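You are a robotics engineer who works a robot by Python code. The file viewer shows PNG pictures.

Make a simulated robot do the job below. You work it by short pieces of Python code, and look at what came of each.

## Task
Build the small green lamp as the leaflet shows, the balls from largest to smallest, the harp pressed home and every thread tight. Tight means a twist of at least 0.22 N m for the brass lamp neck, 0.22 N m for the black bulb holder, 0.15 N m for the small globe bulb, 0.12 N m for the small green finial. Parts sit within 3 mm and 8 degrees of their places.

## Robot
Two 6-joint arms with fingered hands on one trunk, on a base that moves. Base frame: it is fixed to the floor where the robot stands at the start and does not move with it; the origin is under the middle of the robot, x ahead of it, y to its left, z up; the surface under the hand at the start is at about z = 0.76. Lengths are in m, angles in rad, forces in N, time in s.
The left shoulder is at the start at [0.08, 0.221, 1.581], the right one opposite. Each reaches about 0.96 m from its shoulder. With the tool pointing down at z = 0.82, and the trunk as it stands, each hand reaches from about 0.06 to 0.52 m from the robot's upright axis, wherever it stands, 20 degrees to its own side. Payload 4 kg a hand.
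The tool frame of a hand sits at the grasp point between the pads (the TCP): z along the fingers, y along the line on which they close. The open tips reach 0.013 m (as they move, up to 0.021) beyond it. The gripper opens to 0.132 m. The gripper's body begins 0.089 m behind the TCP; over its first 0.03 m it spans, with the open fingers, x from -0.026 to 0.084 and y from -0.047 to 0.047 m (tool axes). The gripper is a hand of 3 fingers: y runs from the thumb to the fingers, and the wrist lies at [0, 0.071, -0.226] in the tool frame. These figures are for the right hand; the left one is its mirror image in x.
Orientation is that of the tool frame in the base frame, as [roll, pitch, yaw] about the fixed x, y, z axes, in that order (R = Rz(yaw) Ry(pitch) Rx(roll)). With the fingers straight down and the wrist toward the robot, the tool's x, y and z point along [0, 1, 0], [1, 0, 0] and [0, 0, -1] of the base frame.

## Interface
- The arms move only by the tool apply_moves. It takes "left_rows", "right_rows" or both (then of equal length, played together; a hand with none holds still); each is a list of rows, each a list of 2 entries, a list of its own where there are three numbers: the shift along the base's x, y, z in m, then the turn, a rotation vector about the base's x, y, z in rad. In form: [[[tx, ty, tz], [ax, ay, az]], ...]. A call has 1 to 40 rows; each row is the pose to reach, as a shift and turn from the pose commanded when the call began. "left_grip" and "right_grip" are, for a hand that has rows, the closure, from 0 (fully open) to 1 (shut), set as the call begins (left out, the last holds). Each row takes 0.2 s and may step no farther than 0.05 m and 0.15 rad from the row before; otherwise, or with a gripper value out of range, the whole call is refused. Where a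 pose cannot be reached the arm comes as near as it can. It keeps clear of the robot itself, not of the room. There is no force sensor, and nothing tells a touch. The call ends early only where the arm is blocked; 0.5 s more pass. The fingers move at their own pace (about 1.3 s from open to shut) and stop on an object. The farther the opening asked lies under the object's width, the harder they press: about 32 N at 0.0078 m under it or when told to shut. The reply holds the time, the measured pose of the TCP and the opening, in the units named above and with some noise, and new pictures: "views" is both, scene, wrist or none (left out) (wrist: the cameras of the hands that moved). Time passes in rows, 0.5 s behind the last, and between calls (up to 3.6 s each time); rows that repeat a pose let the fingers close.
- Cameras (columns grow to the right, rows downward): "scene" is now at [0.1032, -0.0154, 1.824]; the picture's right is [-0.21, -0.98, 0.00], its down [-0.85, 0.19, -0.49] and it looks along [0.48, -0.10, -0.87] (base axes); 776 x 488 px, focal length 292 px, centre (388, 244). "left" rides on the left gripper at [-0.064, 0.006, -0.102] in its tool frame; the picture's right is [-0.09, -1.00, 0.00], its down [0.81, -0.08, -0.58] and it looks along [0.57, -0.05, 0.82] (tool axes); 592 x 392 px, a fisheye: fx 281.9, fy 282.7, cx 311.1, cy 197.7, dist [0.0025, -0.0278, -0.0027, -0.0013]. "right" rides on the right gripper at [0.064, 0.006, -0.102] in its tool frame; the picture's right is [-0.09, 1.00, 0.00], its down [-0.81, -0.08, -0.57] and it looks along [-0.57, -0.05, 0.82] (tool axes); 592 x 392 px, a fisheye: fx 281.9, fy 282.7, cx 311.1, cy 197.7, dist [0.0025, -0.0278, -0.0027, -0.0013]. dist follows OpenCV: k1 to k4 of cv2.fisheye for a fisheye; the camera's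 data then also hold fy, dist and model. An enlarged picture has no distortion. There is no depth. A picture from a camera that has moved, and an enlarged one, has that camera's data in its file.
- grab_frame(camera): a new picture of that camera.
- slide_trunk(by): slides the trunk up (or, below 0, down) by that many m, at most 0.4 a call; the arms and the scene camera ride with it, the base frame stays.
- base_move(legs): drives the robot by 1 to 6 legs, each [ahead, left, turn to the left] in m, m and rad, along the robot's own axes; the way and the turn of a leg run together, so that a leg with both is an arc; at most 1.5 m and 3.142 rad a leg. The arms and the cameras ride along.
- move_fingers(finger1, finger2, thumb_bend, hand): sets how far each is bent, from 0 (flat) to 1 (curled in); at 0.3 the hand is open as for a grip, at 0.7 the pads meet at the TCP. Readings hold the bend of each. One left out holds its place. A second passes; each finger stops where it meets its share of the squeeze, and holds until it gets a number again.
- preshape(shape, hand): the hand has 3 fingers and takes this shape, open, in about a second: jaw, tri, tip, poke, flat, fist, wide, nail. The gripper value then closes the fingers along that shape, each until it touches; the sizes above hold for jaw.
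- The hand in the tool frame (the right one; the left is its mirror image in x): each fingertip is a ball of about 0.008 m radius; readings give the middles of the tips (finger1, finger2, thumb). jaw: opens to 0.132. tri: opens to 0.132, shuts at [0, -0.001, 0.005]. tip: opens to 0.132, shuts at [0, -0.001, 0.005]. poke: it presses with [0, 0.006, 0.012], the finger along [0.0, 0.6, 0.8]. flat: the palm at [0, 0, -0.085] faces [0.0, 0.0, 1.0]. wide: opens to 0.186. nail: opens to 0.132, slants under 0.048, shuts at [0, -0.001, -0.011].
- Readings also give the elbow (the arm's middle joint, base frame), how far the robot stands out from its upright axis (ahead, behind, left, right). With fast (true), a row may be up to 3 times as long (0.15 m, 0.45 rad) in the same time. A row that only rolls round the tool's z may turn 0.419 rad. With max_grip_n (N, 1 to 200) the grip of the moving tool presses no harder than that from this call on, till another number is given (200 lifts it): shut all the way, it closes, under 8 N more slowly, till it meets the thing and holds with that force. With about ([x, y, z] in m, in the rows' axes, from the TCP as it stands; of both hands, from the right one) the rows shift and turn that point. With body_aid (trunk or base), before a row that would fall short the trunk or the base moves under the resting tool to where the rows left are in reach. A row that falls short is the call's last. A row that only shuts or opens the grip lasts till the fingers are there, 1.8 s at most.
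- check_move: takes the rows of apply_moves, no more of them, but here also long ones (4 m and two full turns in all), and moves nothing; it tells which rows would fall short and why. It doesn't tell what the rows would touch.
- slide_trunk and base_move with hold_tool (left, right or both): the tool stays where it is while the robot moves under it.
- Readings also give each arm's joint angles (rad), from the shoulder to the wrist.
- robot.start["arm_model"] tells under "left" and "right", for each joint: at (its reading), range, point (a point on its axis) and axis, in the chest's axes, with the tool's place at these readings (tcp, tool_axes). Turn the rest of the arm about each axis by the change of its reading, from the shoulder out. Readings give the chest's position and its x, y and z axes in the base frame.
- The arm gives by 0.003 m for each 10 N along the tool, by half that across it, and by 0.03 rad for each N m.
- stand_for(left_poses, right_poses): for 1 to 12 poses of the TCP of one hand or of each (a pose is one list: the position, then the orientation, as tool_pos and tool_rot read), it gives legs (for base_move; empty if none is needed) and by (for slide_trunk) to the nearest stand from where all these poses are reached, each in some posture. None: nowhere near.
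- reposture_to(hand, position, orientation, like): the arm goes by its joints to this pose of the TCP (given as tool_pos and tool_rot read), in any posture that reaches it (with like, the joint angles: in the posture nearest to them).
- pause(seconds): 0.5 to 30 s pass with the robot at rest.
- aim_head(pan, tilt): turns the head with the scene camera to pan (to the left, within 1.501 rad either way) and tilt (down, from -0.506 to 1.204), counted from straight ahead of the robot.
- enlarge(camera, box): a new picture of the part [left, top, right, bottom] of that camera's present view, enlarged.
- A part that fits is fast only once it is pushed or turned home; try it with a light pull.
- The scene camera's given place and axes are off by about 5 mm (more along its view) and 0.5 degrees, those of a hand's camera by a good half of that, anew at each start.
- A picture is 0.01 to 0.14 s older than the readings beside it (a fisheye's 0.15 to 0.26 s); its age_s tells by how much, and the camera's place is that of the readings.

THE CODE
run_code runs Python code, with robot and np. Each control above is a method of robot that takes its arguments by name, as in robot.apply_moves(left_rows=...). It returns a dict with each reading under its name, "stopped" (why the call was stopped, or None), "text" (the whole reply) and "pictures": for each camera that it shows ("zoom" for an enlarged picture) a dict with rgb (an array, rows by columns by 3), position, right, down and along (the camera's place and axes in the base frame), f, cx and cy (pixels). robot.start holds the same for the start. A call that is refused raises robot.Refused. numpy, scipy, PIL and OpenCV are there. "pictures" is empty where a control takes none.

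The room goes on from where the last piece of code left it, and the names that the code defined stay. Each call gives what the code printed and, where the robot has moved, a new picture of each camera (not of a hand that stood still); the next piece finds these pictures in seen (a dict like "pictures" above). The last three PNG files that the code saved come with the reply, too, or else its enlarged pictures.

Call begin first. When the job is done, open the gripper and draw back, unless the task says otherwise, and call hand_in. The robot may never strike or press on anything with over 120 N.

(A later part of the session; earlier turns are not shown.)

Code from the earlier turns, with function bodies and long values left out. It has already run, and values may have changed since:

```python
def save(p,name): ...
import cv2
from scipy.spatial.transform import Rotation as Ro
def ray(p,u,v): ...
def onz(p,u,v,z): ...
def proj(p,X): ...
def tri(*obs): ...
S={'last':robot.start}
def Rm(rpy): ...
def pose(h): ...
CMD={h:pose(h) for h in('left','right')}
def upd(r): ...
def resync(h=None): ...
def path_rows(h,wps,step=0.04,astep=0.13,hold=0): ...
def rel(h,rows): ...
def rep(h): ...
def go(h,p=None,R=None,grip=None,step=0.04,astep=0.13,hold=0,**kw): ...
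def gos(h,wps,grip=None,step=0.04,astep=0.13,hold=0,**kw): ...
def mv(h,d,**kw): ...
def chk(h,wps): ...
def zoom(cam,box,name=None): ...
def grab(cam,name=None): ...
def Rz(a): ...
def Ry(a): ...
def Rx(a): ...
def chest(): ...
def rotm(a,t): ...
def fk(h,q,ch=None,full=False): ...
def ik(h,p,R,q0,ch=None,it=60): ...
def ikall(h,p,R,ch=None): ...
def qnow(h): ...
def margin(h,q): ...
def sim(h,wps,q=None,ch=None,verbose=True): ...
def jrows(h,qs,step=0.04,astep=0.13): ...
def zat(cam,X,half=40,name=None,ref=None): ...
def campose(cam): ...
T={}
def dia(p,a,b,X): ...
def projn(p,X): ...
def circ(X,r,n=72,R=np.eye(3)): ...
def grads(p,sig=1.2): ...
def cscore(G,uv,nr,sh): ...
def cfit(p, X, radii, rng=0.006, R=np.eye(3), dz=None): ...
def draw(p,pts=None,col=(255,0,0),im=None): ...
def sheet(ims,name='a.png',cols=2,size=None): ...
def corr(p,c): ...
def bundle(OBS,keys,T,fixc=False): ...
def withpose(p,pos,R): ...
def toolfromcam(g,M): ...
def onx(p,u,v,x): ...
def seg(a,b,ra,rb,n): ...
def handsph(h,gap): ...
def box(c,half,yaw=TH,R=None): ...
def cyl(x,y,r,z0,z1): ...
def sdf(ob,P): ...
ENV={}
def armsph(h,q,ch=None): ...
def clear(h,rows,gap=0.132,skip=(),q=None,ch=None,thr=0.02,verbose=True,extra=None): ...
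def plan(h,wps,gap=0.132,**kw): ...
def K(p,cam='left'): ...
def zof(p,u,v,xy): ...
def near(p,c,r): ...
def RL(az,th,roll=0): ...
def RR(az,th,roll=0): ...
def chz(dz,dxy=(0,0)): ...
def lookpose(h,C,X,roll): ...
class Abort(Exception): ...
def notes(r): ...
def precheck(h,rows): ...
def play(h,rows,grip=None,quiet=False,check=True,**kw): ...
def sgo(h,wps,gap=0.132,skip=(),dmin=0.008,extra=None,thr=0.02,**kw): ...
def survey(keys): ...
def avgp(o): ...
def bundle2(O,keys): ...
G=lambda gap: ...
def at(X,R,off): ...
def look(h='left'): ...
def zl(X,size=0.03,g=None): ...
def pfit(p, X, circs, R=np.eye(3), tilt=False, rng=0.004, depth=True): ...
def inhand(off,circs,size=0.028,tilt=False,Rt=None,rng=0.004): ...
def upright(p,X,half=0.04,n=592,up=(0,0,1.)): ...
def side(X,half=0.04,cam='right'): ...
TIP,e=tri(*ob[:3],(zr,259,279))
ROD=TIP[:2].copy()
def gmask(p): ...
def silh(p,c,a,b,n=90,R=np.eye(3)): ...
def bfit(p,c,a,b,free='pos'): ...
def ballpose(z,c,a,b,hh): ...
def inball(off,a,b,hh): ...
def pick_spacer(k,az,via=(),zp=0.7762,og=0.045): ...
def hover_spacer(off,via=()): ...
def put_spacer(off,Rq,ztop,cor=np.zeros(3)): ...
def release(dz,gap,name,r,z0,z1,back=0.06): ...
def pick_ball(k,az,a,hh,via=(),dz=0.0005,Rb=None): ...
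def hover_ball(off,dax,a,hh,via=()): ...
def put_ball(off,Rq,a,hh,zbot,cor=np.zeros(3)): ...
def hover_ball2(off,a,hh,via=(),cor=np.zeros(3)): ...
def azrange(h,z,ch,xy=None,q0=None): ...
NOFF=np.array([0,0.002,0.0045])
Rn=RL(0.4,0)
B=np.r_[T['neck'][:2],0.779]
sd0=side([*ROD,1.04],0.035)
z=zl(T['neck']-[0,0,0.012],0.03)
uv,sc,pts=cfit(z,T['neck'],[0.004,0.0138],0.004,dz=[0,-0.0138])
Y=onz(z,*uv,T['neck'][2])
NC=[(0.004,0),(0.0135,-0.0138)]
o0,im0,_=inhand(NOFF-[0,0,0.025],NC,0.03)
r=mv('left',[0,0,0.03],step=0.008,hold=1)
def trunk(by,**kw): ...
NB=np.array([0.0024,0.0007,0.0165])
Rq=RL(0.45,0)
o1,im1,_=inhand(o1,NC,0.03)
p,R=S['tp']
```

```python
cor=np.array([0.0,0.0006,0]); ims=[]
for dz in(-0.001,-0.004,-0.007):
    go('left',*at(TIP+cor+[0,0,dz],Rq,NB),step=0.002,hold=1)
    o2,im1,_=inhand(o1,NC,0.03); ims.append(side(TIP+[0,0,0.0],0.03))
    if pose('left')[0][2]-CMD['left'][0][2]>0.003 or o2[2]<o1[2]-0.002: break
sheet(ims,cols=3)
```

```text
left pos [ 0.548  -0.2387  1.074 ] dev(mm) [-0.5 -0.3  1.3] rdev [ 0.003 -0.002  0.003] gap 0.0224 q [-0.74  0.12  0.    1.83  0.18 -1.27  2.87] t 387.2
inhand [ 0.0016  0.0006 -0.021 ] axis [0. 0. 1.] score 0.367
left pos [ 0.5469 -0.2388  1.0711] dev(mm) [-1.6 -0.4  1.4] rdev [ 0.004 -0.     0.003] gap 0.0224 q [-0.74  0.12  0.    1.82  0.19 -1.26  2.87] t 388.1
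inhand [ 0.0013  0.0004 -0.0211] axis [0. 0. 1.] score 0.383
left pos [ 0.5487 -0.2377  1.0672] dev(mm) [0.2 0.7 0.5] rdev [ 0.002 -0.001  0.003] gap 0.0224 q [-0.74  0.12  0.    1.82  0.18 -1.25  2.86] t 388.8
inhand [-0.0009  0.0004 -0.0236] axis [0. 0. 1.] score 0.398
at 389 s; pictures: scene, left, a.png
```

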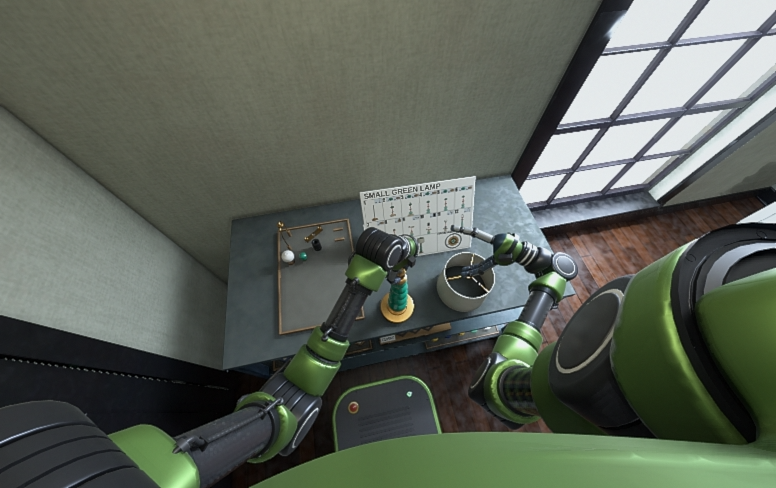

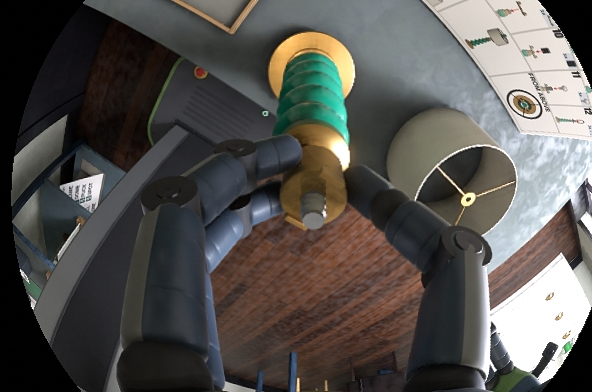

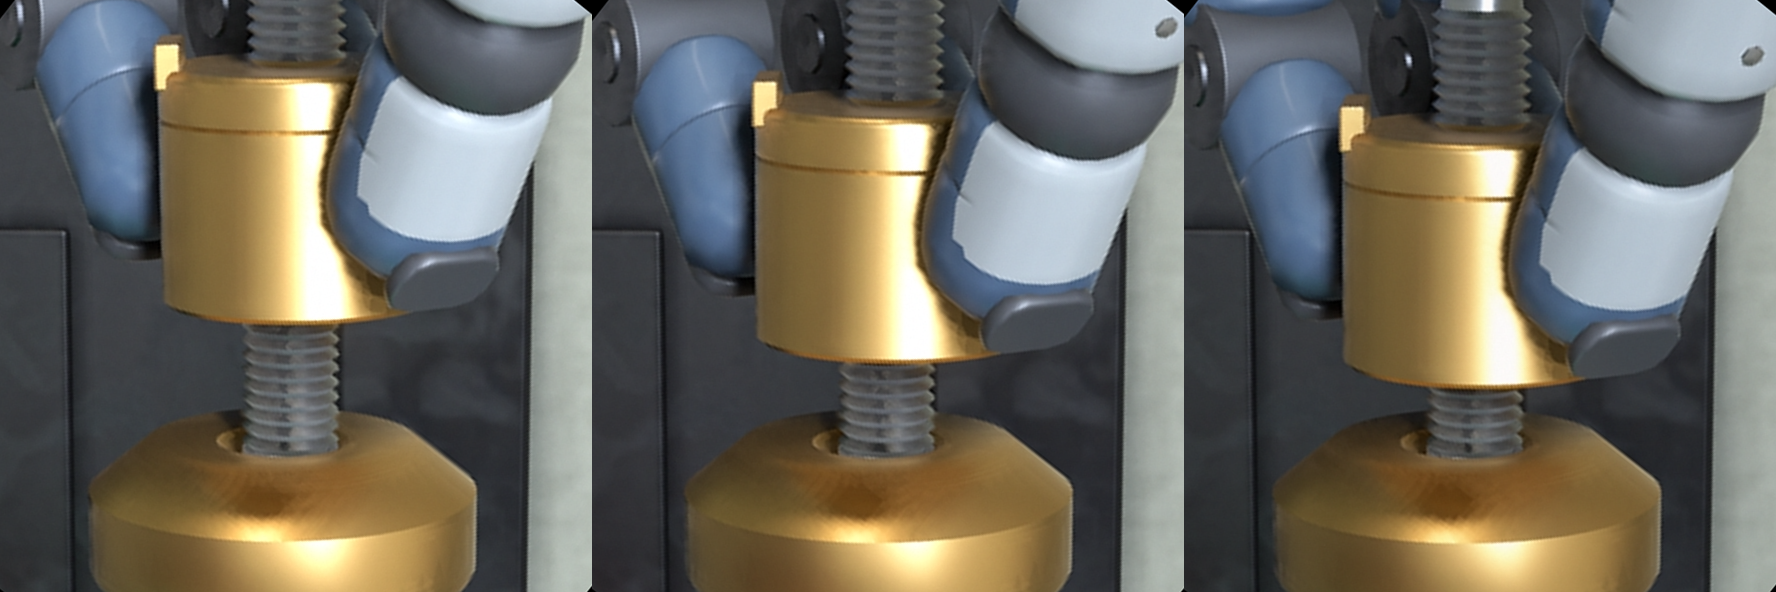

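```python
def shift(a,b,box,rng=60):
    x0,y0,x1,y1=box; A=cv2.cvtColor(np.asarray(a['rgb']),cv2.COLOR_RGB2GRAY)[y0:y1,x0:x1]; Bm=cv2.cvtColor(np.asarray(b['rgb']),cv2.COLOR_RGB2GRAY)
    X0,Y0=max(0,x0-rng),max(0,y0-rng); m=cv2.matchTemplate(Bm[Y0:y1+rng,X0:x1+rng],A,cv2.TM_CCOEFF_NORMED); _,v,_,l=cv2.minMaxLoc(m); return np.array([l[0]+X0-x0,l[1]+Y0-y0]),round(v,2)
ref=ims[-1]; ims=[]; prev=0
for dz in(-0.009,-0.011,-0.013):
    go('left',*at(TIP+cor+[0,0,dz],Rq,NB),step=0.002,hold=1)
    s_=side(TIP,0.03); ims.append(s_); a=shift(ref,s_,(170,170,310,260)); b=shift(ref,s_,(370,170,540,300)); c=shift(ref,s_,(100,470,470,580)); print('neck',a,'thumb',b,'cap',c)
    d=a[0][1]-c[0][1]
    if d-prev<10: break
    prev=d
sheet(ims,cols=3)
```

```text
left pos [ 0.547  -0.2382  1.0665] dev(mm) [-1.5  0.2  1.8] rdev [ 0.002 -0.001  0.003] gap 0.0224 q [-0.74  0.11  0.    1.81  0.19 -1.25  2.86] t 389.4
neck (array([ 0, 16]), 1.0) thumb (array([ 0, 17]), 0.99) cap (array([-1, -2]), 1.0)
left pos [ 0.5471 -0.238   1.0649] dev(mm) [-1.4  0.4  2.2] rdev [ 0.003 -0.002  0.003] gap 0.0221 q [-0.74  0.11  0.    1.81  0.19 -1.25  2.86] t 389.8
neck (array([-4, 33]), 1.0) thumb (array([-2, 31]), 0.98) cap (array([  5, -11]), 1.0)
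left pos [ 0.5473 -0.2382  1.0644] dev(mm) [-1.2  0.2  3.7] rdev [ 0.003 -0.002  0.003] gap 0.0221 q [-0.74  0.12  0.    1.8   0.19 -1.24  2.86] t 390.4
neck (array([ 0, 31]), 1.0) thumb (array([-1, 36]), 0.99) cap (array([  4, -15]), 1.0)
at 390 s; pictures: scene, left, a.png
```

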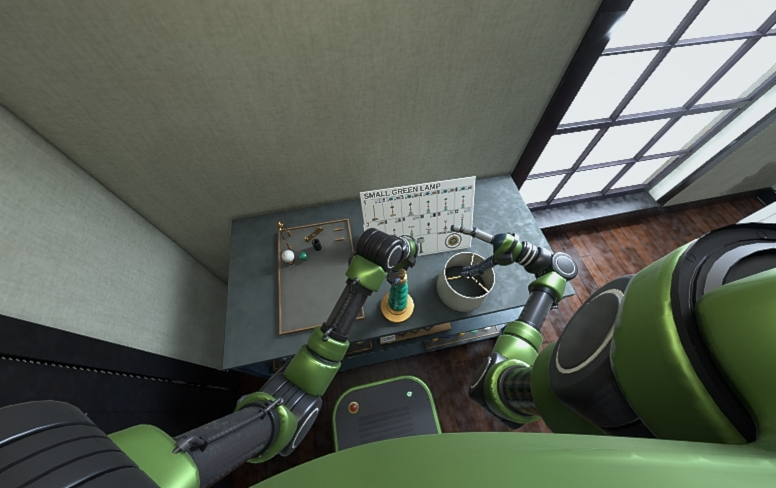

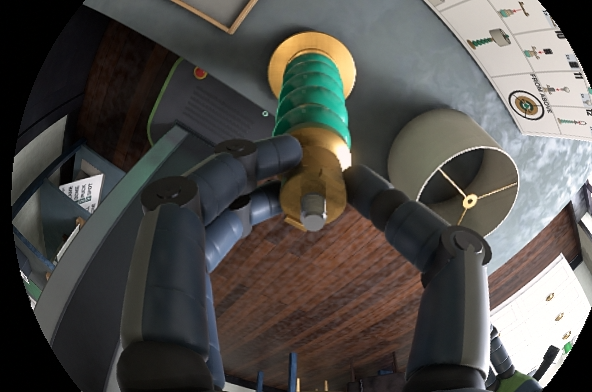

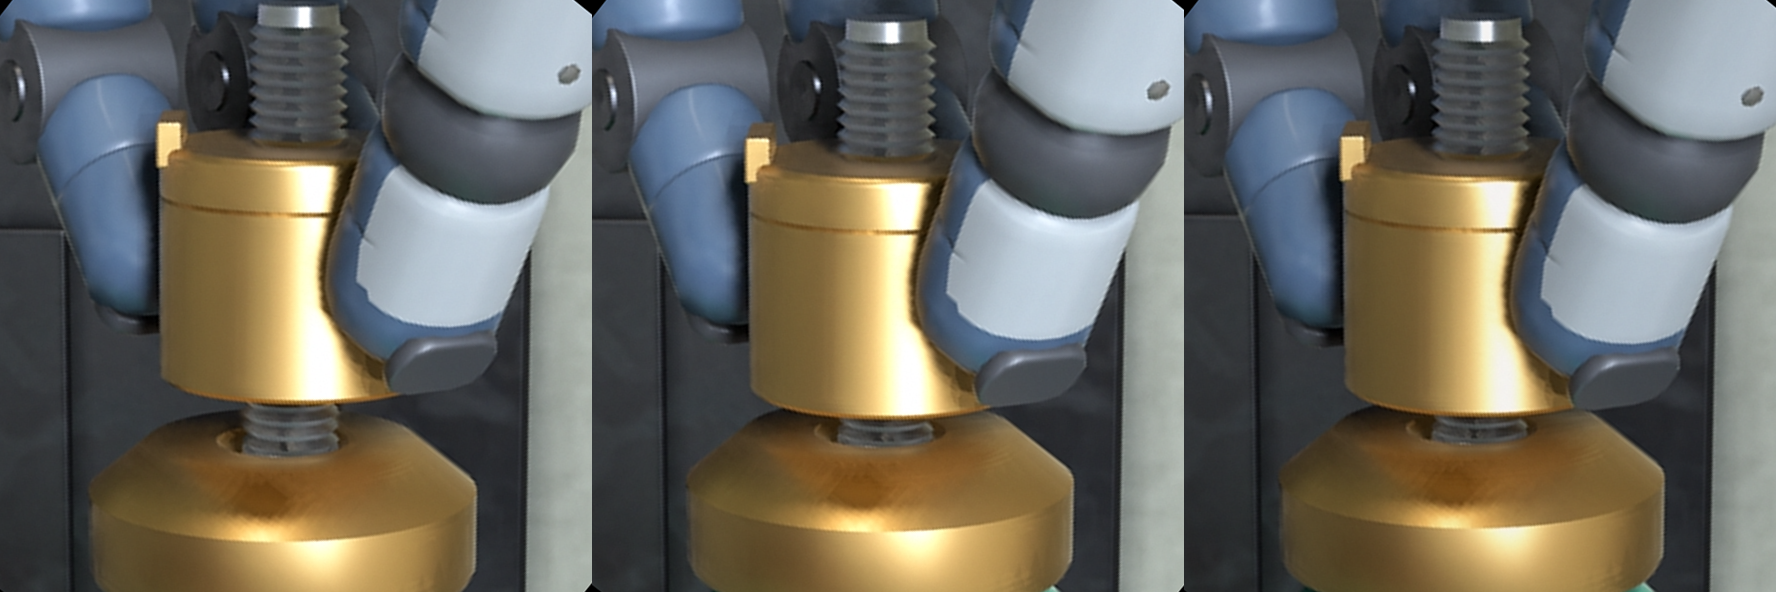

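```python
def twist(h,A,ang,dz=0.0,astep=0.09,hold=1,**kw):
    p0,R0=CMD[h]; n=int(np.ceil(abs(ang)/astep)); A=np.r_[A[:2],0]; rows=[]
    for i in range(1,n+1):
        Q=Rz(ang*i/n); rows.append((A+Q@(p0-A)+[0,0,dz*i/n],Q@R0))
    return play(h,rows+[rows[-1]]*hold,**kw)
mv('left',[0,0,0.0005],quiet=True)
p,R=CMD['left']; AX=p+R@NB; print(AX)
i0=side(TIP,0.03); z0=zl(TIP+[0,0,0.015],0.025)
r=twist('left',AX,-1.35,dz=-0.0003); print(r['left_fingertips'])
i1=side(TIP,0.03); z1=zl(TIP+[0,0,0.015],0.025)
sheet([i0,i1,z0,z1],size=480)
```

```text
[ 0.546  -0.2388  1.0447]
left pos [ 0.5467 -0.2426  1.0644] dev(mm) [-0.3 -1.5  3.5] rdev [-0.003 -0.003  0.005] gap 0.0215 q [-0.64  0.31  0.    1.54  0.73 -1.88  1.64] t 394.4
[[-0.0114, 0.0142, 0.0041], [0.0115, 0.0173, 0.0041], [-0.0006, -0.0207, 0.0035]]
at 394 s; pictures: scene, left, a.png
```

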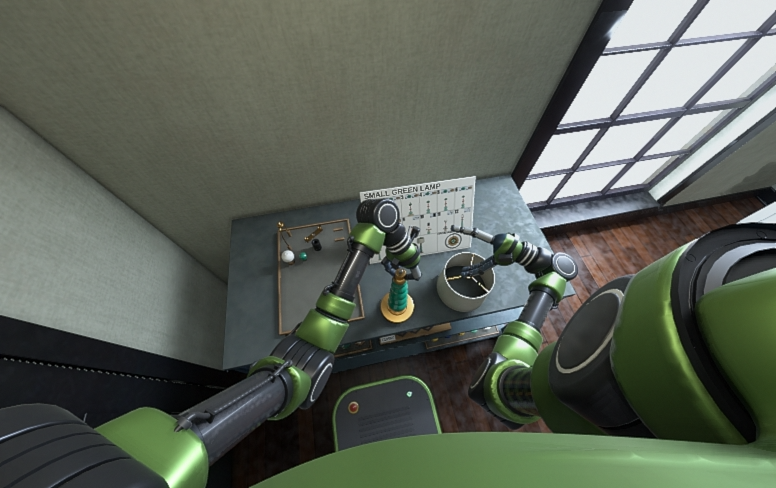

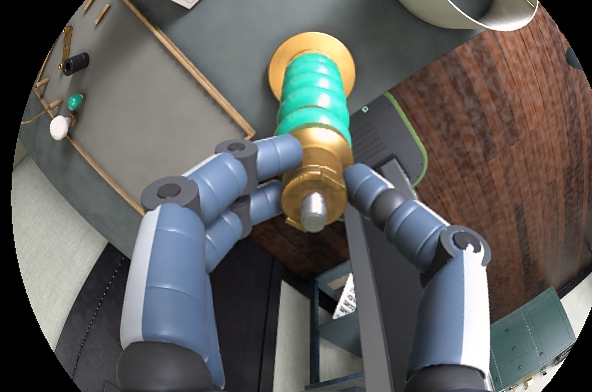

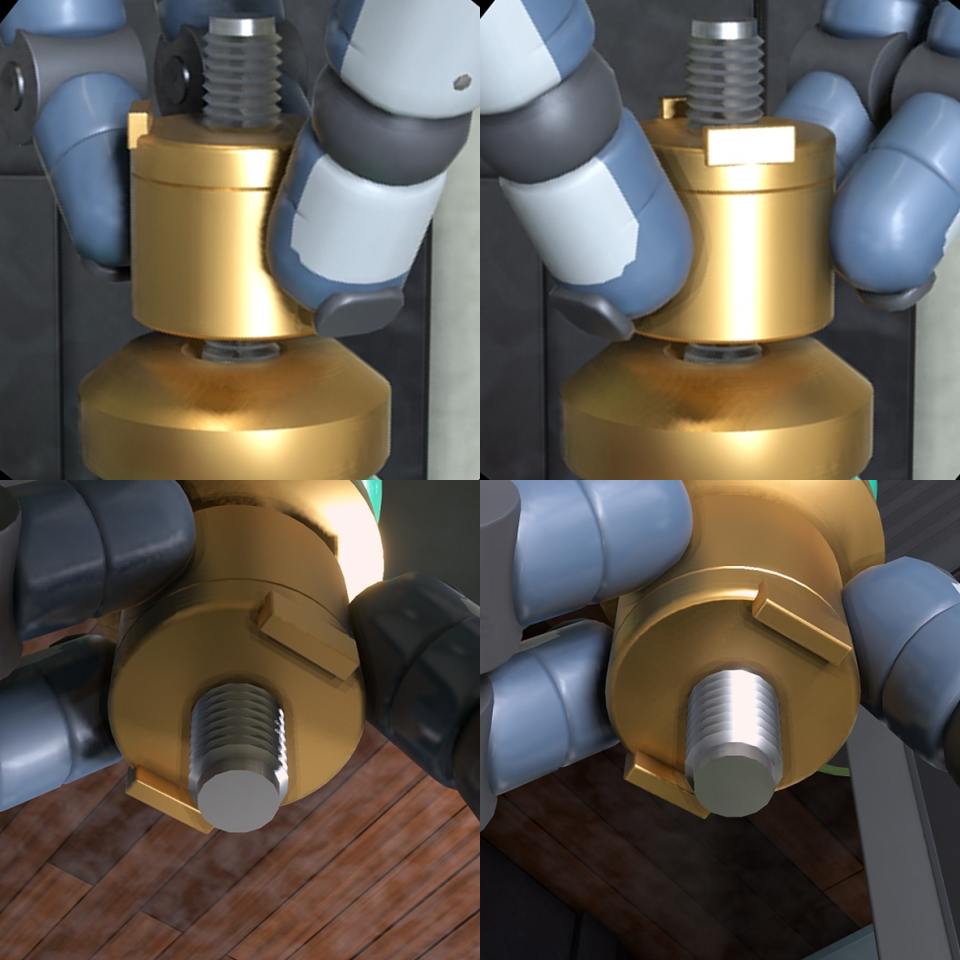

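```python
def stroke(A,ztip,a0,a1,og,F,off=np.array([0,0.0018,0.0045]),dz=-0.0003,mid=None):
    go('left',grip=G(og),hold=1,quiet=True,check=False)
    # swing back about the axis, open
    p,R=CMD['left']; az=np.arctan2(-R[1,0],-R[0,0]); n=max(1,int(np.ceil(abs(a0-az)/0.13))); o0=R.T@(np.r_[A[:2],(p+R@off)[2]]-p); z0=(p+R@off)[2]
    rows=[at(np.r_[A[:2],z0+(ztip-z0)*min(1,i/3)],RL(az+(a0-az)*i/n,0),o0+(off-o0)*min(1,i/3)) for i in range(1,n+1)]
    play('left',rows+[rows[-1]],quiet=True)
    r=go('left',grip=1.0,hold=3,max_grip_n=F,quiet=True,check=False); f0=np.array(r['left_fingertips'])
    if mid: mid()
    r=twist('left',A,a1-a0,dz=dz,quiet=True); f1=np.array(r['left_fingertips']); p,R=pose('left')
    print('tips y',f0[:,1],f1[:,1],'dev',np.round((p-CMD['left'][0])*1000,1),'rz',round(Ro.from_matrix(R@CMD['left'][1].T).as_rotvec()[2],4))
ref=i1; ZT=1.0447+0.012+0.0022; ims=[]
for i in range(4):
    stroke(AX,ZT,0.45,-0.9,0.04,10); ZT-=0.0003
    s_=side(TIP,0.03); ims.append(s_); a=shift(ref,s_,(262,12,345,60),25); c=shift(ref,s_,(100,470,490,580),25); print('stud',a,'cap',c,'sink mm',(a[0][1]-c[0][1])/9.7)
sheet(ims,size=480)
```

```text
tips y [ 0.0179  0.0189 -0.0176] [ 0.0169  0.0178 -0.0197] dev [-0.4 -1.1 -0.2] rz -0.0006
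stud (array([1, 7]), 0.99) cap (array([1, 4]), 1.0) sink mm 0.30927835051546393
tips y [ 0.0182  0.0199 -0.0175] [ 0.0165  0.0192 -0.0175] dev [-1.9 -0.8  1. ] rz -0.0006
stud (array([-2,  9]), 0.99) cap (array([-2,  3]), 1.0) sink mm 0.6185567010309279
tips y [ 0.0174  0.0188 -0.0188] [ 0.0151  0.0183 -0.0188] dev [ 0.1 -0.5 -0.8] rz -0.0056
stud (array([-1, 13]), 0.99) cap (array([-1,  4]), 1.0) sink mm 0.9278350515463918
tips y [ 0.0171  0.0203 -0.0183] [ 0.0174  0.0185 -0.0193] dev [-1.2 -2.3 -0.2] rz -0.0036
stud (array([-2, 17]), 0.99) cap (array([-2,  4]), 1.0) sink mm 1.3402061855670104
at 434 s; pictures: scene, a.png
```

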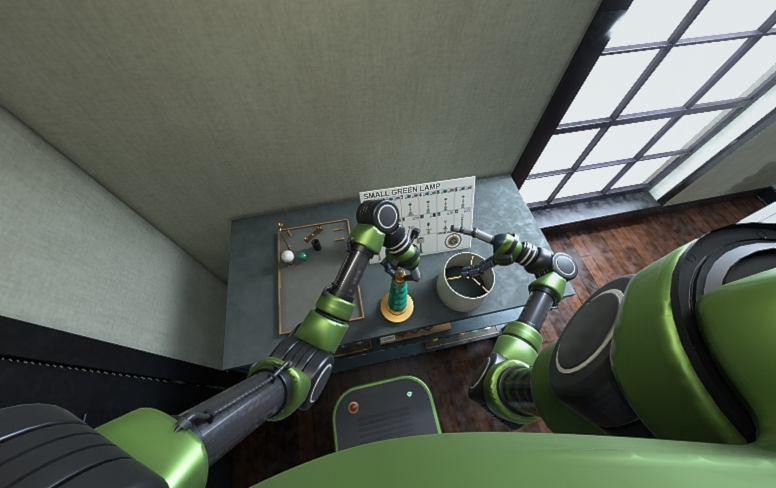

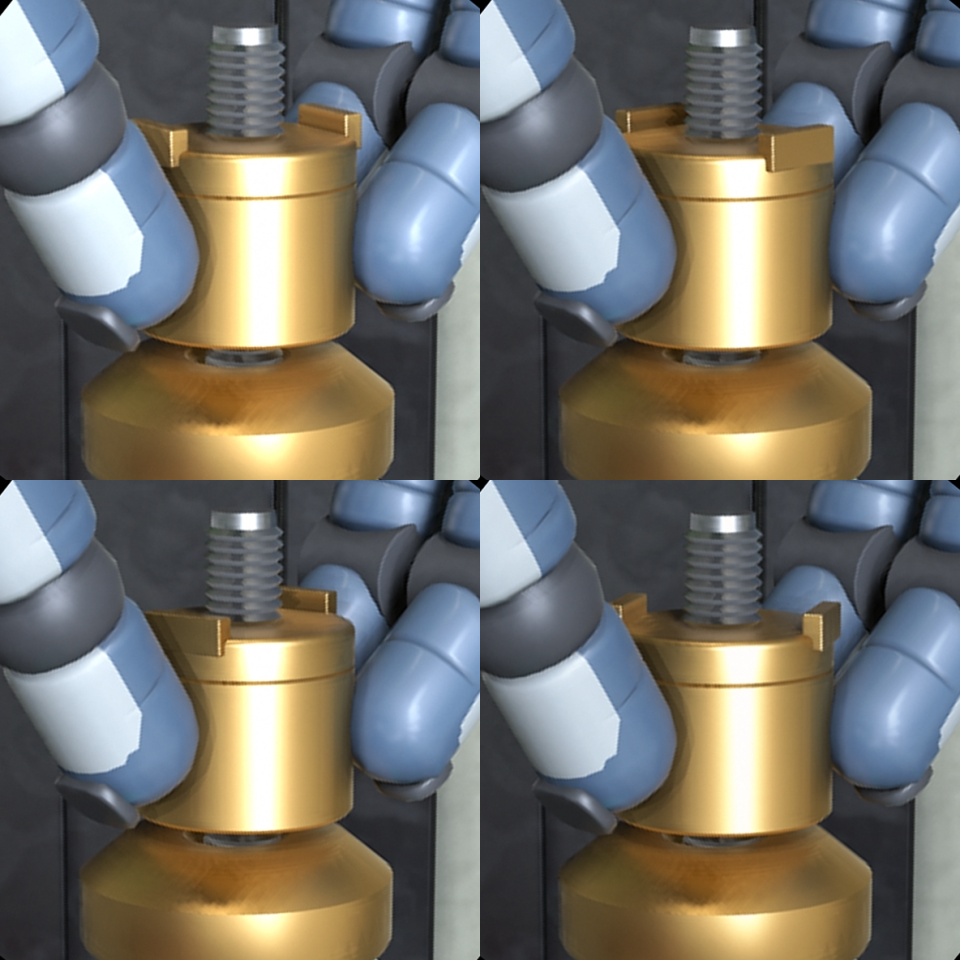

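```python
ims=[]; ZT+=0.001; prev=1.34
for i in range(6):
    stroke(AX,ZT,0.45,-0.9,0.04,10); ZT-=0.0003
    s_=side(TIP,0.03); ims.append(s_); a=shift(ref,s_,(262,12,345,60),45); c=shift(ref,s_,(100,470,490,580),25); sk=(a[0][1]-c[0][1])/9.7; print('stud',a,'cap',c,'sink mm',sk)
    if sk-prev<0.15: break
    prev=sk
sheet(ims,cols=3,size=450)
```

```text
tips y [ 0.017   0.0195 -0.0179] [ 0.0166  0.0192 -0.0179] dev [-0.7 -1.7  0.4] rz -0.0036
stud (array([ 1, 20]), 1.0) cap (array([1, 5]), 1.0) sink mm 1.5463917525773196
tips y [ 0.0178  0.0206 -0.019 ] [ 0.0174  0.0194 -0.019 ] dev [-0.4 -1.   1.2] rz -0.0046
stud (array([-1, 23]), 0.99) cap (array([-1,  4]), 0.99) sink mm 1.9587628865979383
tips y [ 0.0187  0.0191 -0.0189] [ 0.0187  0.0187 -0.0177] dev [-2.1 -2.   0.6] rz -0.0006
stud (array([-1, 26]), 0.99) cap (array([-1,  4]), 0.99) sink mm 2.2680412371134024
tips y [ 0.0195  0.0188 -0.0179] [ 0.0172  0.0171 -0.0179] dev [-0.6 -0.8  1.3] rz -0.0006
stud (array([ 0, 29]), 0.99) cap (array([0, 3]), 0.99) sink mm 2.680412371134021
tips y [ 0.0173  0.0189 -0.0191] [ 0.015   0.0189 -0.0191] dev [-1.1 -0.5  0.6] rz -0.0006
stud (array([ 0, 32]), 0.99) cap (array([0, 4]), 0.99) sink mm 2.8865979381443303
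tips y [ 0.0189  0.0199 -0.0176] [ 0.0181  0.0179 -0.0176] dev [-1.7 -2.8  0.4] rz -0.0026
stud (array([ 0, 35]), 0.99) cap (array([0, 4]), 0.99) sink mm 3.195876288659794
at 494 s; pictures: scene, a.png
```

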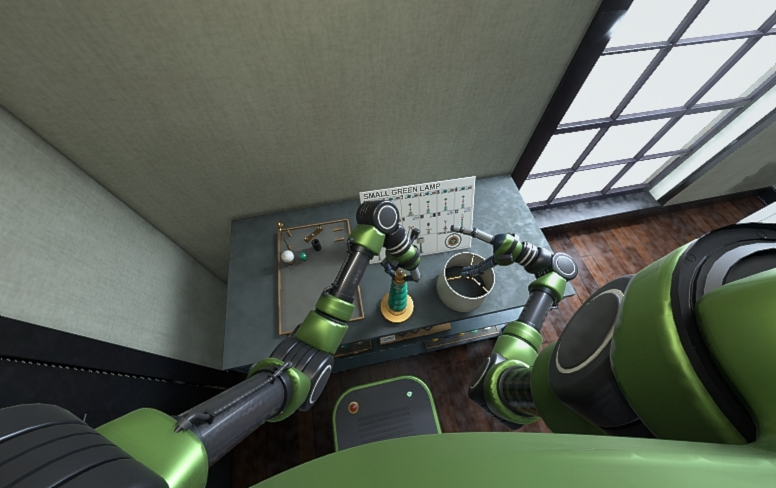

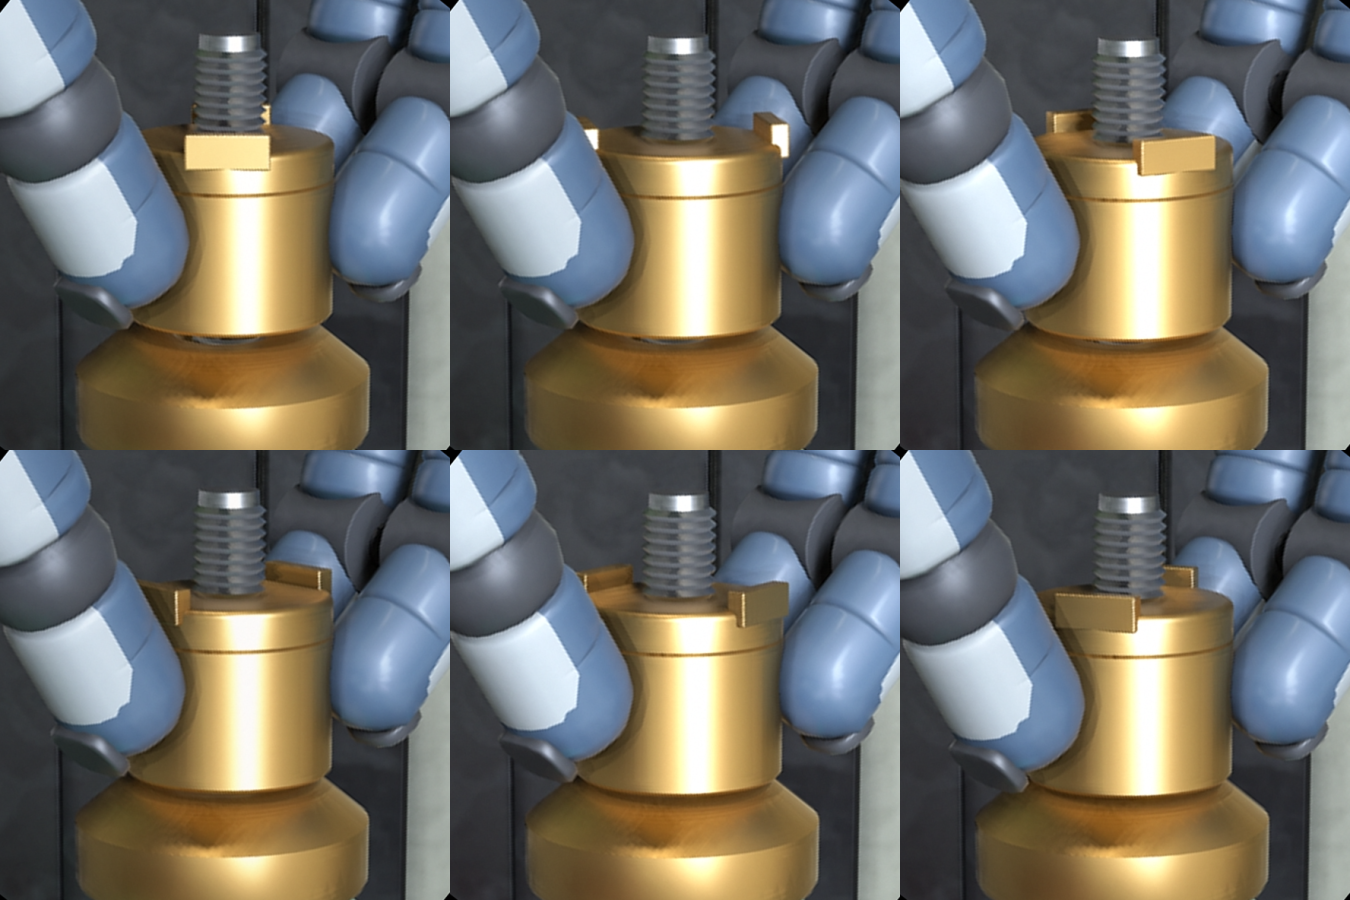

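```python
ims=[]; ZT+=0.001; bs=[side([*ROD,0.785],0.065)]
for i in range(3):
    stroke(AX,ZT,0.45,-0.9,0.04,10); ZT-=0.0003
    s_=side(TIP,0.03); ims.append(s_); bs.append(side([*ROD,0.785],0.065)); a=shift(ref,s_,(262,12,345,60),55); c=shift(ref,s_,(100,470,490,580),25); sk=(a[0][1]-c[0][1])/9.7; print('stud',a,'cap',c,'sink mm',sk)
    if sk-prev<0.15: break
    prev=sk
sheet(ims+bs,cols=3,size=450)
```

```text
tips y [ 0.0168  0.0187 -0.0172] [ 0.0168  0.0187 -0.0172] dev [-1.4 -1.9 -0.7] rz -0.0036
stud (array([ 0, 40]), 1.0) cap (array([1, 6]), 0.99) sink mm 3.505154639175258
tips y [ 0.0173  0.0196 -0.0182] [ 0.0167  0.0185 -0.0193] dev [-0.  -1.5  0.2] rz 0.0004
stud (array([-3, 41]), 0.99) cap (array([-3,  3]), 0.99) sink mm 3.9175257731958766
tips y [ 0.019   0.0187 -0.0189] [ 0.0176  0.0179 -0.0185] dev [-2.  -0.8  0.1] rz -0.0006
stud (array([ 0, 46]), 0.99) cap (array([0, 6]), 0.99) sink mm 4.123711340206186
at 523 s; pictures: scene, a.png
```

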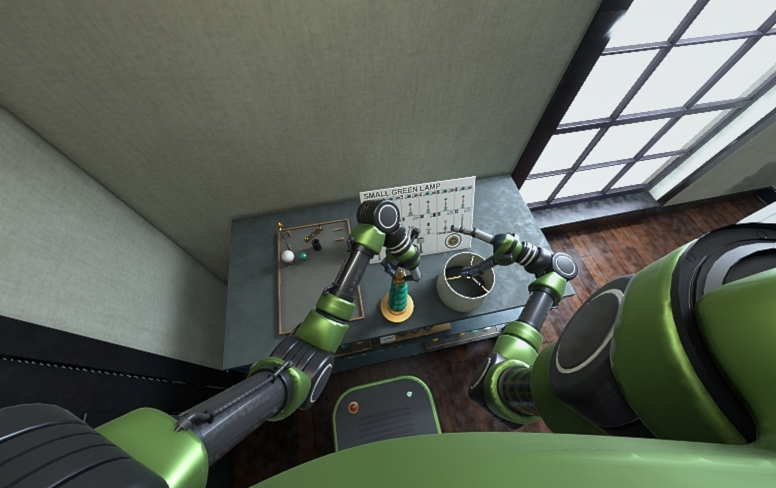

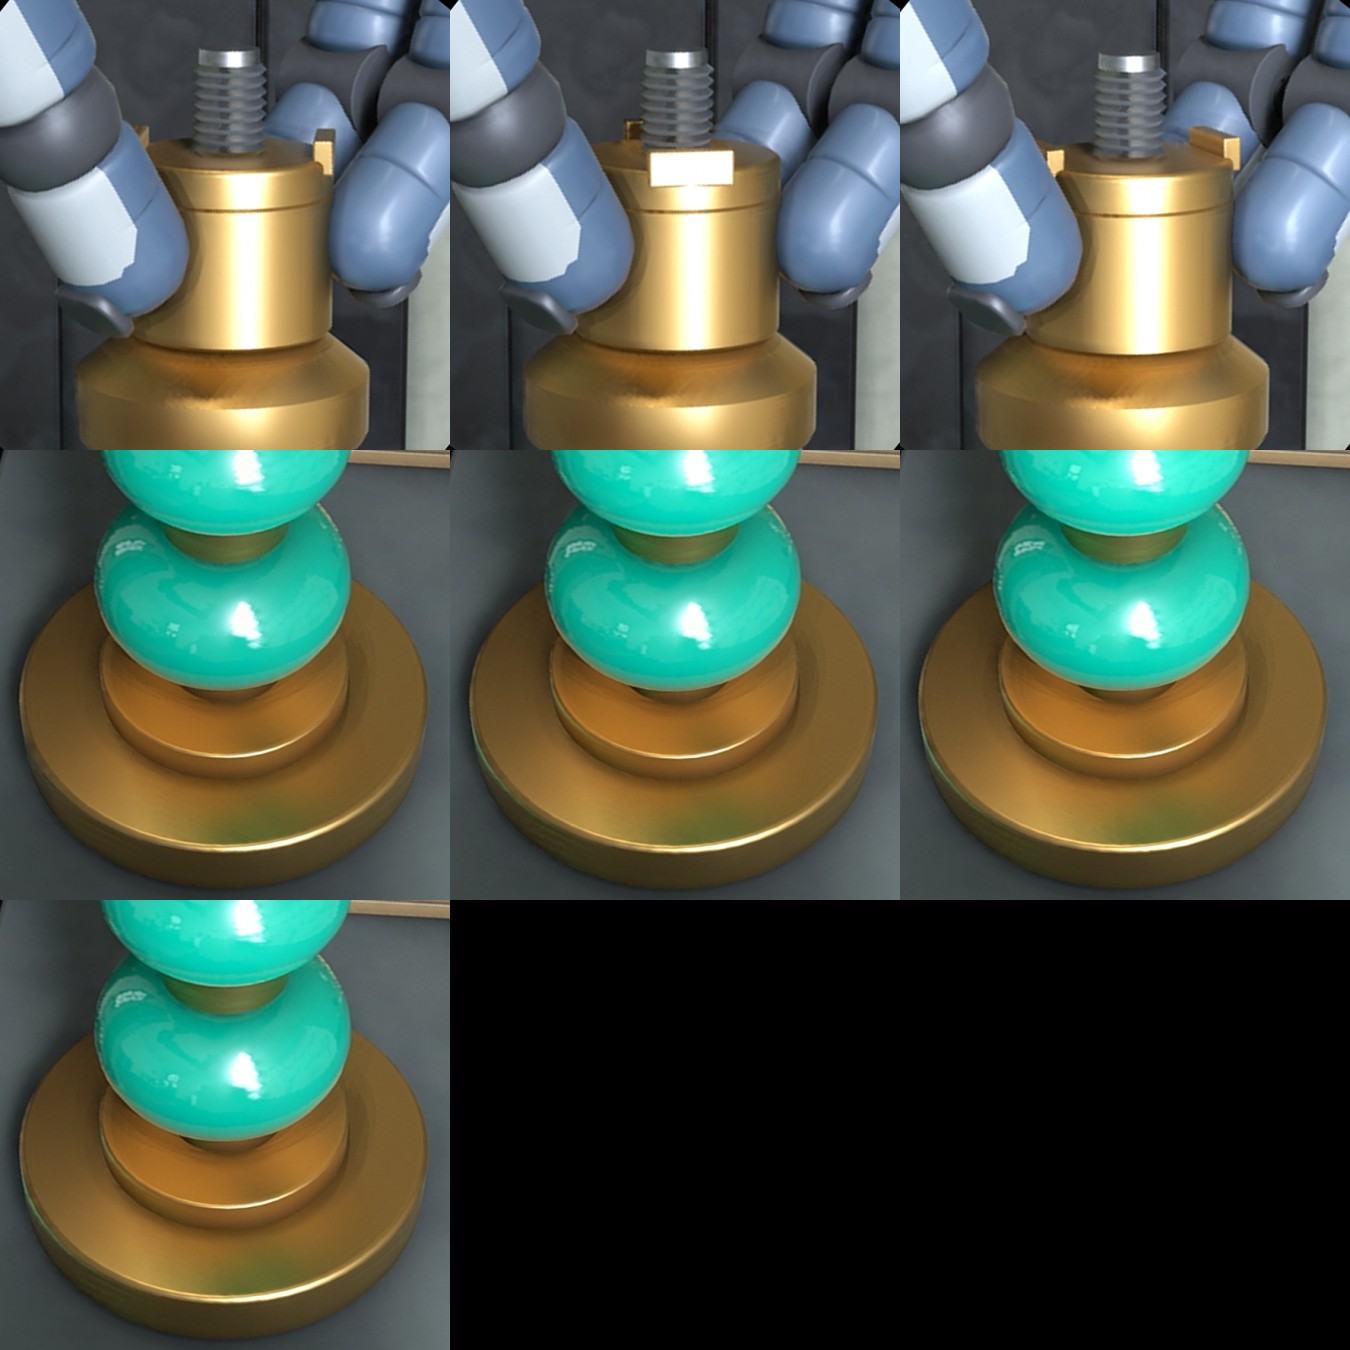

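```python
def handview(offz=-0.008,half=45):
    return zoom('left',[313-half,190-half,313+half,190+half])
pre=[]
def rec(): pre.append(handview())
def neckstroke(F,a1=-0.9):
    global ZT,prev
    pre.clear(); stroke(AX,ZT,0.45,a1,0.04,F,mid=rec,dz=-0.0002)
    post=handview(); s_=side(TIP,0.03); a=shift(ref,s_,(262,12,345,60),65); c=shift(ref,s_,(100,470,490,580),25); sk=(a[0][1]-c[0][1])/9.7; print('stud',a,'cap',c,'sink mm',sk); prev=sk
    return [pre[0],post,s_]
ims=neckstroke(10)+neckstroke(10)
sheet(ims,cols=3,size=450)
```

```text
tips y [ 0.0168  0.0192 -0.0178] [ 0.0159  0.0181 -0.0187] dev [-1.1 -1.5  0.4] rz 0.0004
stud (array([-1, 48]), 0.99) cap (array([1, 5]), 0.99) sink mm 4.43298969072165
tips y [ 0.0167  0.0194 -0.0179] [ 0.0157  0.0188 -0.0194] dev [-0.5 -2.   1. ] rz 0.0014
stud (array([ 0, 51]), 1.0) cap (array([2, 8]), 0.99) sink mm 4.43298969072165
at 544 s; pictures: scene, a.png
```

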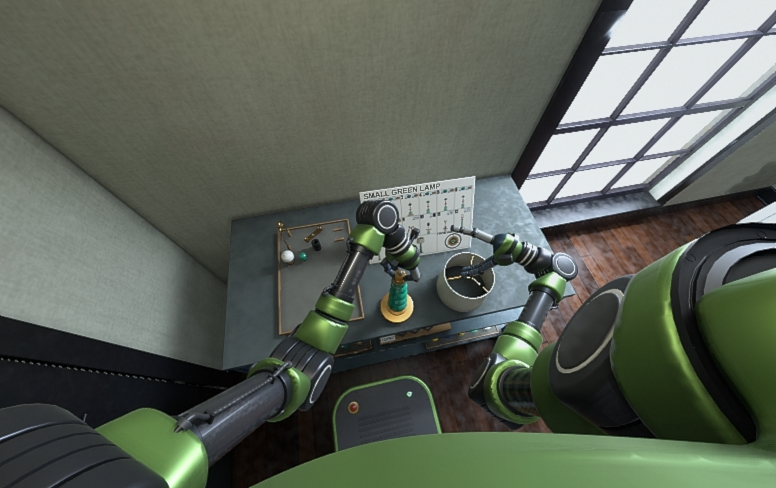

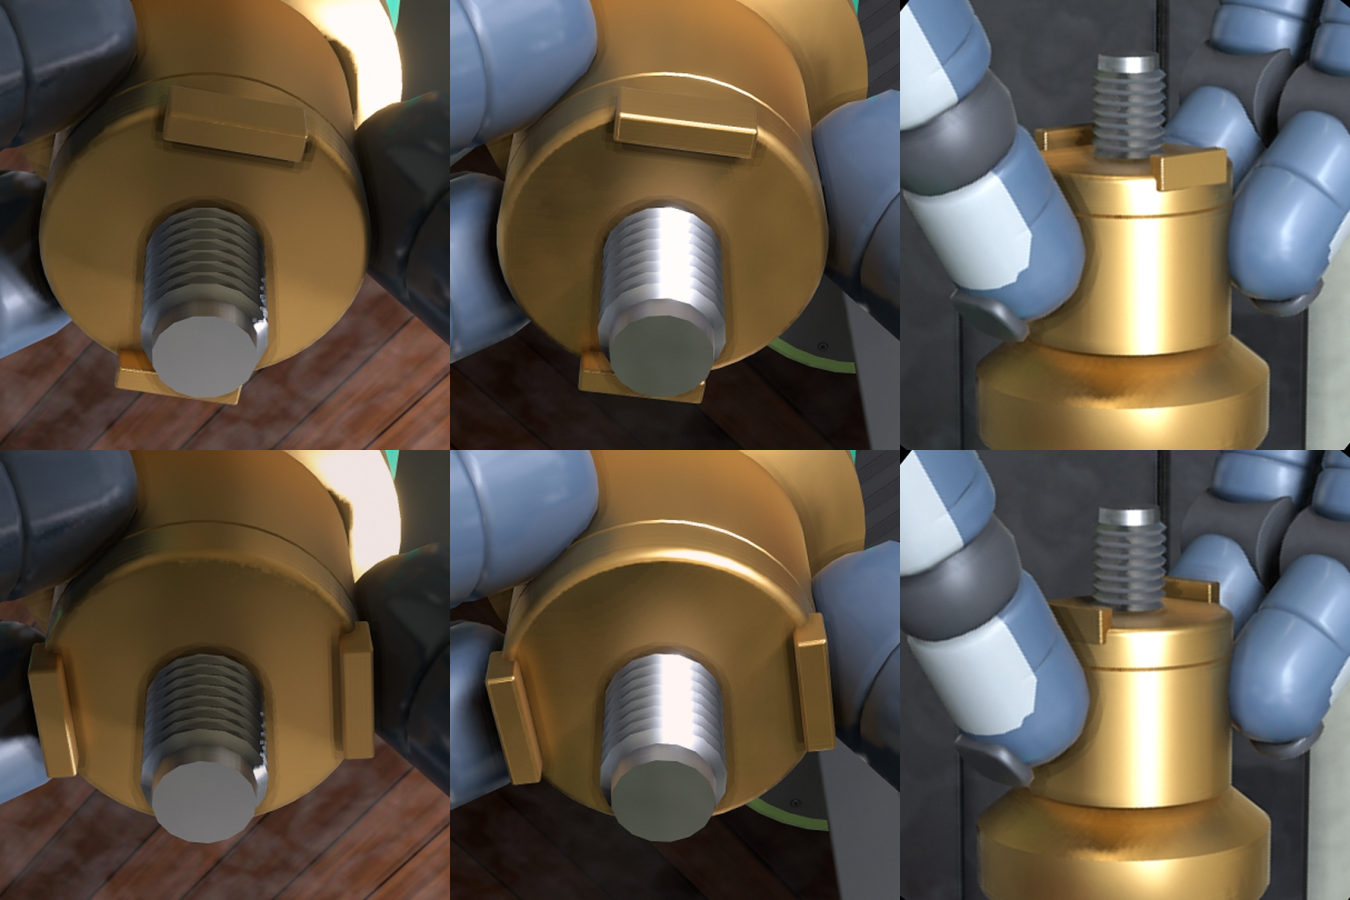

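```python
go('left',grip=G(0.04),hold=1,quiet=True)
for k in('stack','st2','st3','st4','st5','st6','st7','st8','st9','st10','rod'): ENV.pop(k,None)
ENV['stA']=cyl(*ROD,0.017,0.79,0.81);ENV['stB']=cyl(*ROD,0.035,0.805,0.90);ENV['stC']=cyl(*ROD,0.029,0.90,0.95);ENV['stD']=cyl(*ROD,0.026,0.95,1.04);ENV['stE']=cyl(*ROD,0.015,1.04,1.069);ENV['stF']=cyl(*ROD,0.005,1.069,1.082)
PR=np.array([-0.006,0,0.0045]); HG=0.06
def holdpose(az,th=0.97,z=0.790):
    R=RR(az,th,-np.arctan(0.012/(HG+0.016))); X=np.r_[ROD-0.029*np.array([np.cos(az),np.sin(az)]),z]; return at(X,R,PR)
print(qnow('right'))
for az in(-0.2,0.1,0.4,0.7):
    p,R=holdpose(az)
    for q in ikall('right',p,R):
        if q[5]<0:
            c=clear('right',[(p,R)],HG,q=q,verbose=False); print(az,np.round(q,2),round(c['margin'],2),{k:v[:2] for k,v in c['best'].items() if v[0]<0.03},fk('right',q,None,True)[2][2])
```

```text
[ 0.853 -0.049  0.     1.571  1.744 -1.733  1.932]
-0.2 [-0.39 -0.28  0.    1.05  2.22 -0.37 -0.55] 0.64 {'table': (0.0177, 'tip'), 'lbase': (-0.0003, 'tip'), 'lstep': (0.0039, 'tip'), 'stA': (0.0129, 'tip'), 'stB': (-0.0051, 'tip'), 'stC': (0.0291, 'cam')} [ 0.1252 -0.3251  1.2061]
0.1 [ 0.04 -0.25  0.    1.03  1.47 -0.86 -0.3 ] 0.9 {'table': (0.0177, 'tip'), 'lbase': (-0.0003, 'tip'), 'lstep': (0.0039, 'tip'), 'stA': (0.0129, 'tip'), 'stB': (-0.0051, 'tip'), 'stC': (0.0291, 'cam')} [ 0.134  -0.2976  1.2043]
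0.4 [ 0.29 -0.13  0.    0.93  1.13 -1.24 -0.4 ] 0.77 {'table': (0.0177, 'tip'), 'lbase': (-0.0003, 'tip'), 'lstep': (0.0039, 'tip'), 'stA': (0.0129, 'tip'), 'stB': (-0.0051, 'tip'), 'stC': (0.0291, 'cam')} [ 0.1785 -0.3012  1.2003]
0.7 [ 0.36  0.05  0.    0.73  0.9  -1.45 -0.56] 0.55 {'table': (0.0177, 'tip'), 'shade': (0.0019, 'wrist'), 'lbase': (-0.0003, 'tip'), 'lstep': (0.0039, 'tip'), 'stA': (0.0129, 'tip'), 'stB': (-0.0051, 'tip'), 'stC': (0.0291, 'cam')} [ 0.2401 -0.3313  1.2044]
at 545 s; pictures: scene, left
```

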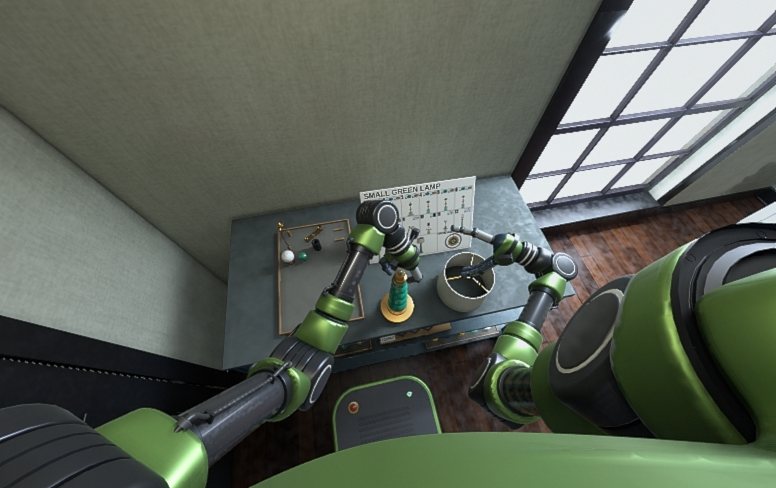

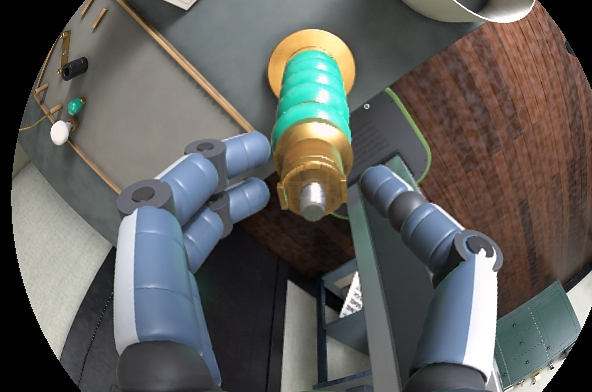

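```python
HG=0.066
def holdpose(az,th=0.97,z=0.790,back=0.025):
    R=RR(az,th,-np.arctan(0.012/(HG+0.016))); X=np.r_[ROD-back*np.array([np.cos(az),np.sin(az)]),z]; return at(X,R,PR)
QOBS=qnow('right'); OBSP=CMD['right']
HA=0.25; pre_=holdpose(HA,z=0.85,back=0.09)
qh,ok=ik('right',*pre_,[0.2,-0.3,0,1.3,1.2,-1.1,-0.2]); print(qh,ok)
qm=np.array([0.95,-0.25,0,1.65,1.45,-1.5,0.9]); qm2=np.array([0.55,-0.45,0,1.65,1.2,-1.3,0.1])
rows=jrows('right',[qm,qm2,qh]); c=clear('right',rows,0.132,thr=0.05); precheck('right',rows)
if c and c['d']>0.025:
    play('right',rows,grip=G(HG))
    upd(robot.move_fingers(finger1=0.33,hand='right'))
    sgo('right',[holdpose(HA,z=0.803)],gap=HG,skip=['stB'],dmin=0.004,step=0.015,hold=1)
    print(S['last']['right_fingertips'])
    sheet([side([*ROD,0.79],0.08,'scene'),zat('right',[*ROD,0.785],130)])
```

```text
[ 0.4439 -0.4455  0.      1.3982  1.0909 -1.3143 -0.2482] True
end q [ 0.44 -0.44  0.    1.39  1.09 -1.31 -0.24] margin 0.31 jump 0.14 close: {'shade': (0.0164, 'tip', 15), 'stB': (0.0018, 'tip', 15), 'stC': (-0.0001, 'tip', 14), 'stD': (0.0087, 'tip', 14)}
Traceback (most recent call last):
  File "code95", line 9, in <module>
    rows=jrows('right',[qm,qm2,qh]); c=clear('right',rows,0.132,thr=0.05); precheck('right',rows)
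                                                                           ~~~~~~~~^^^^^^^^^^^^^^
  File "code29", line 7, in precheck
    if 'every row is in reach' not in t: raise Abort(t)
                                         ^^^^^^^^^^^^^^
Abort: right hand would fall short: row 16, 17, 18, 19 (row 16: the arm would meet the robot's body; short by 0.033 m and 0.087 rad; another posture of the arm reaches the last pose; with body_aid the robot looks for a place from which the rows are in reach)
right fingertips at the last pose, as now bent (base frame): [[0.496, -0.325, 0.871], [0.484, -0.332, 0.852], [0.441, -0.189, 0.845]]
at 545 s; pictures: scene
```

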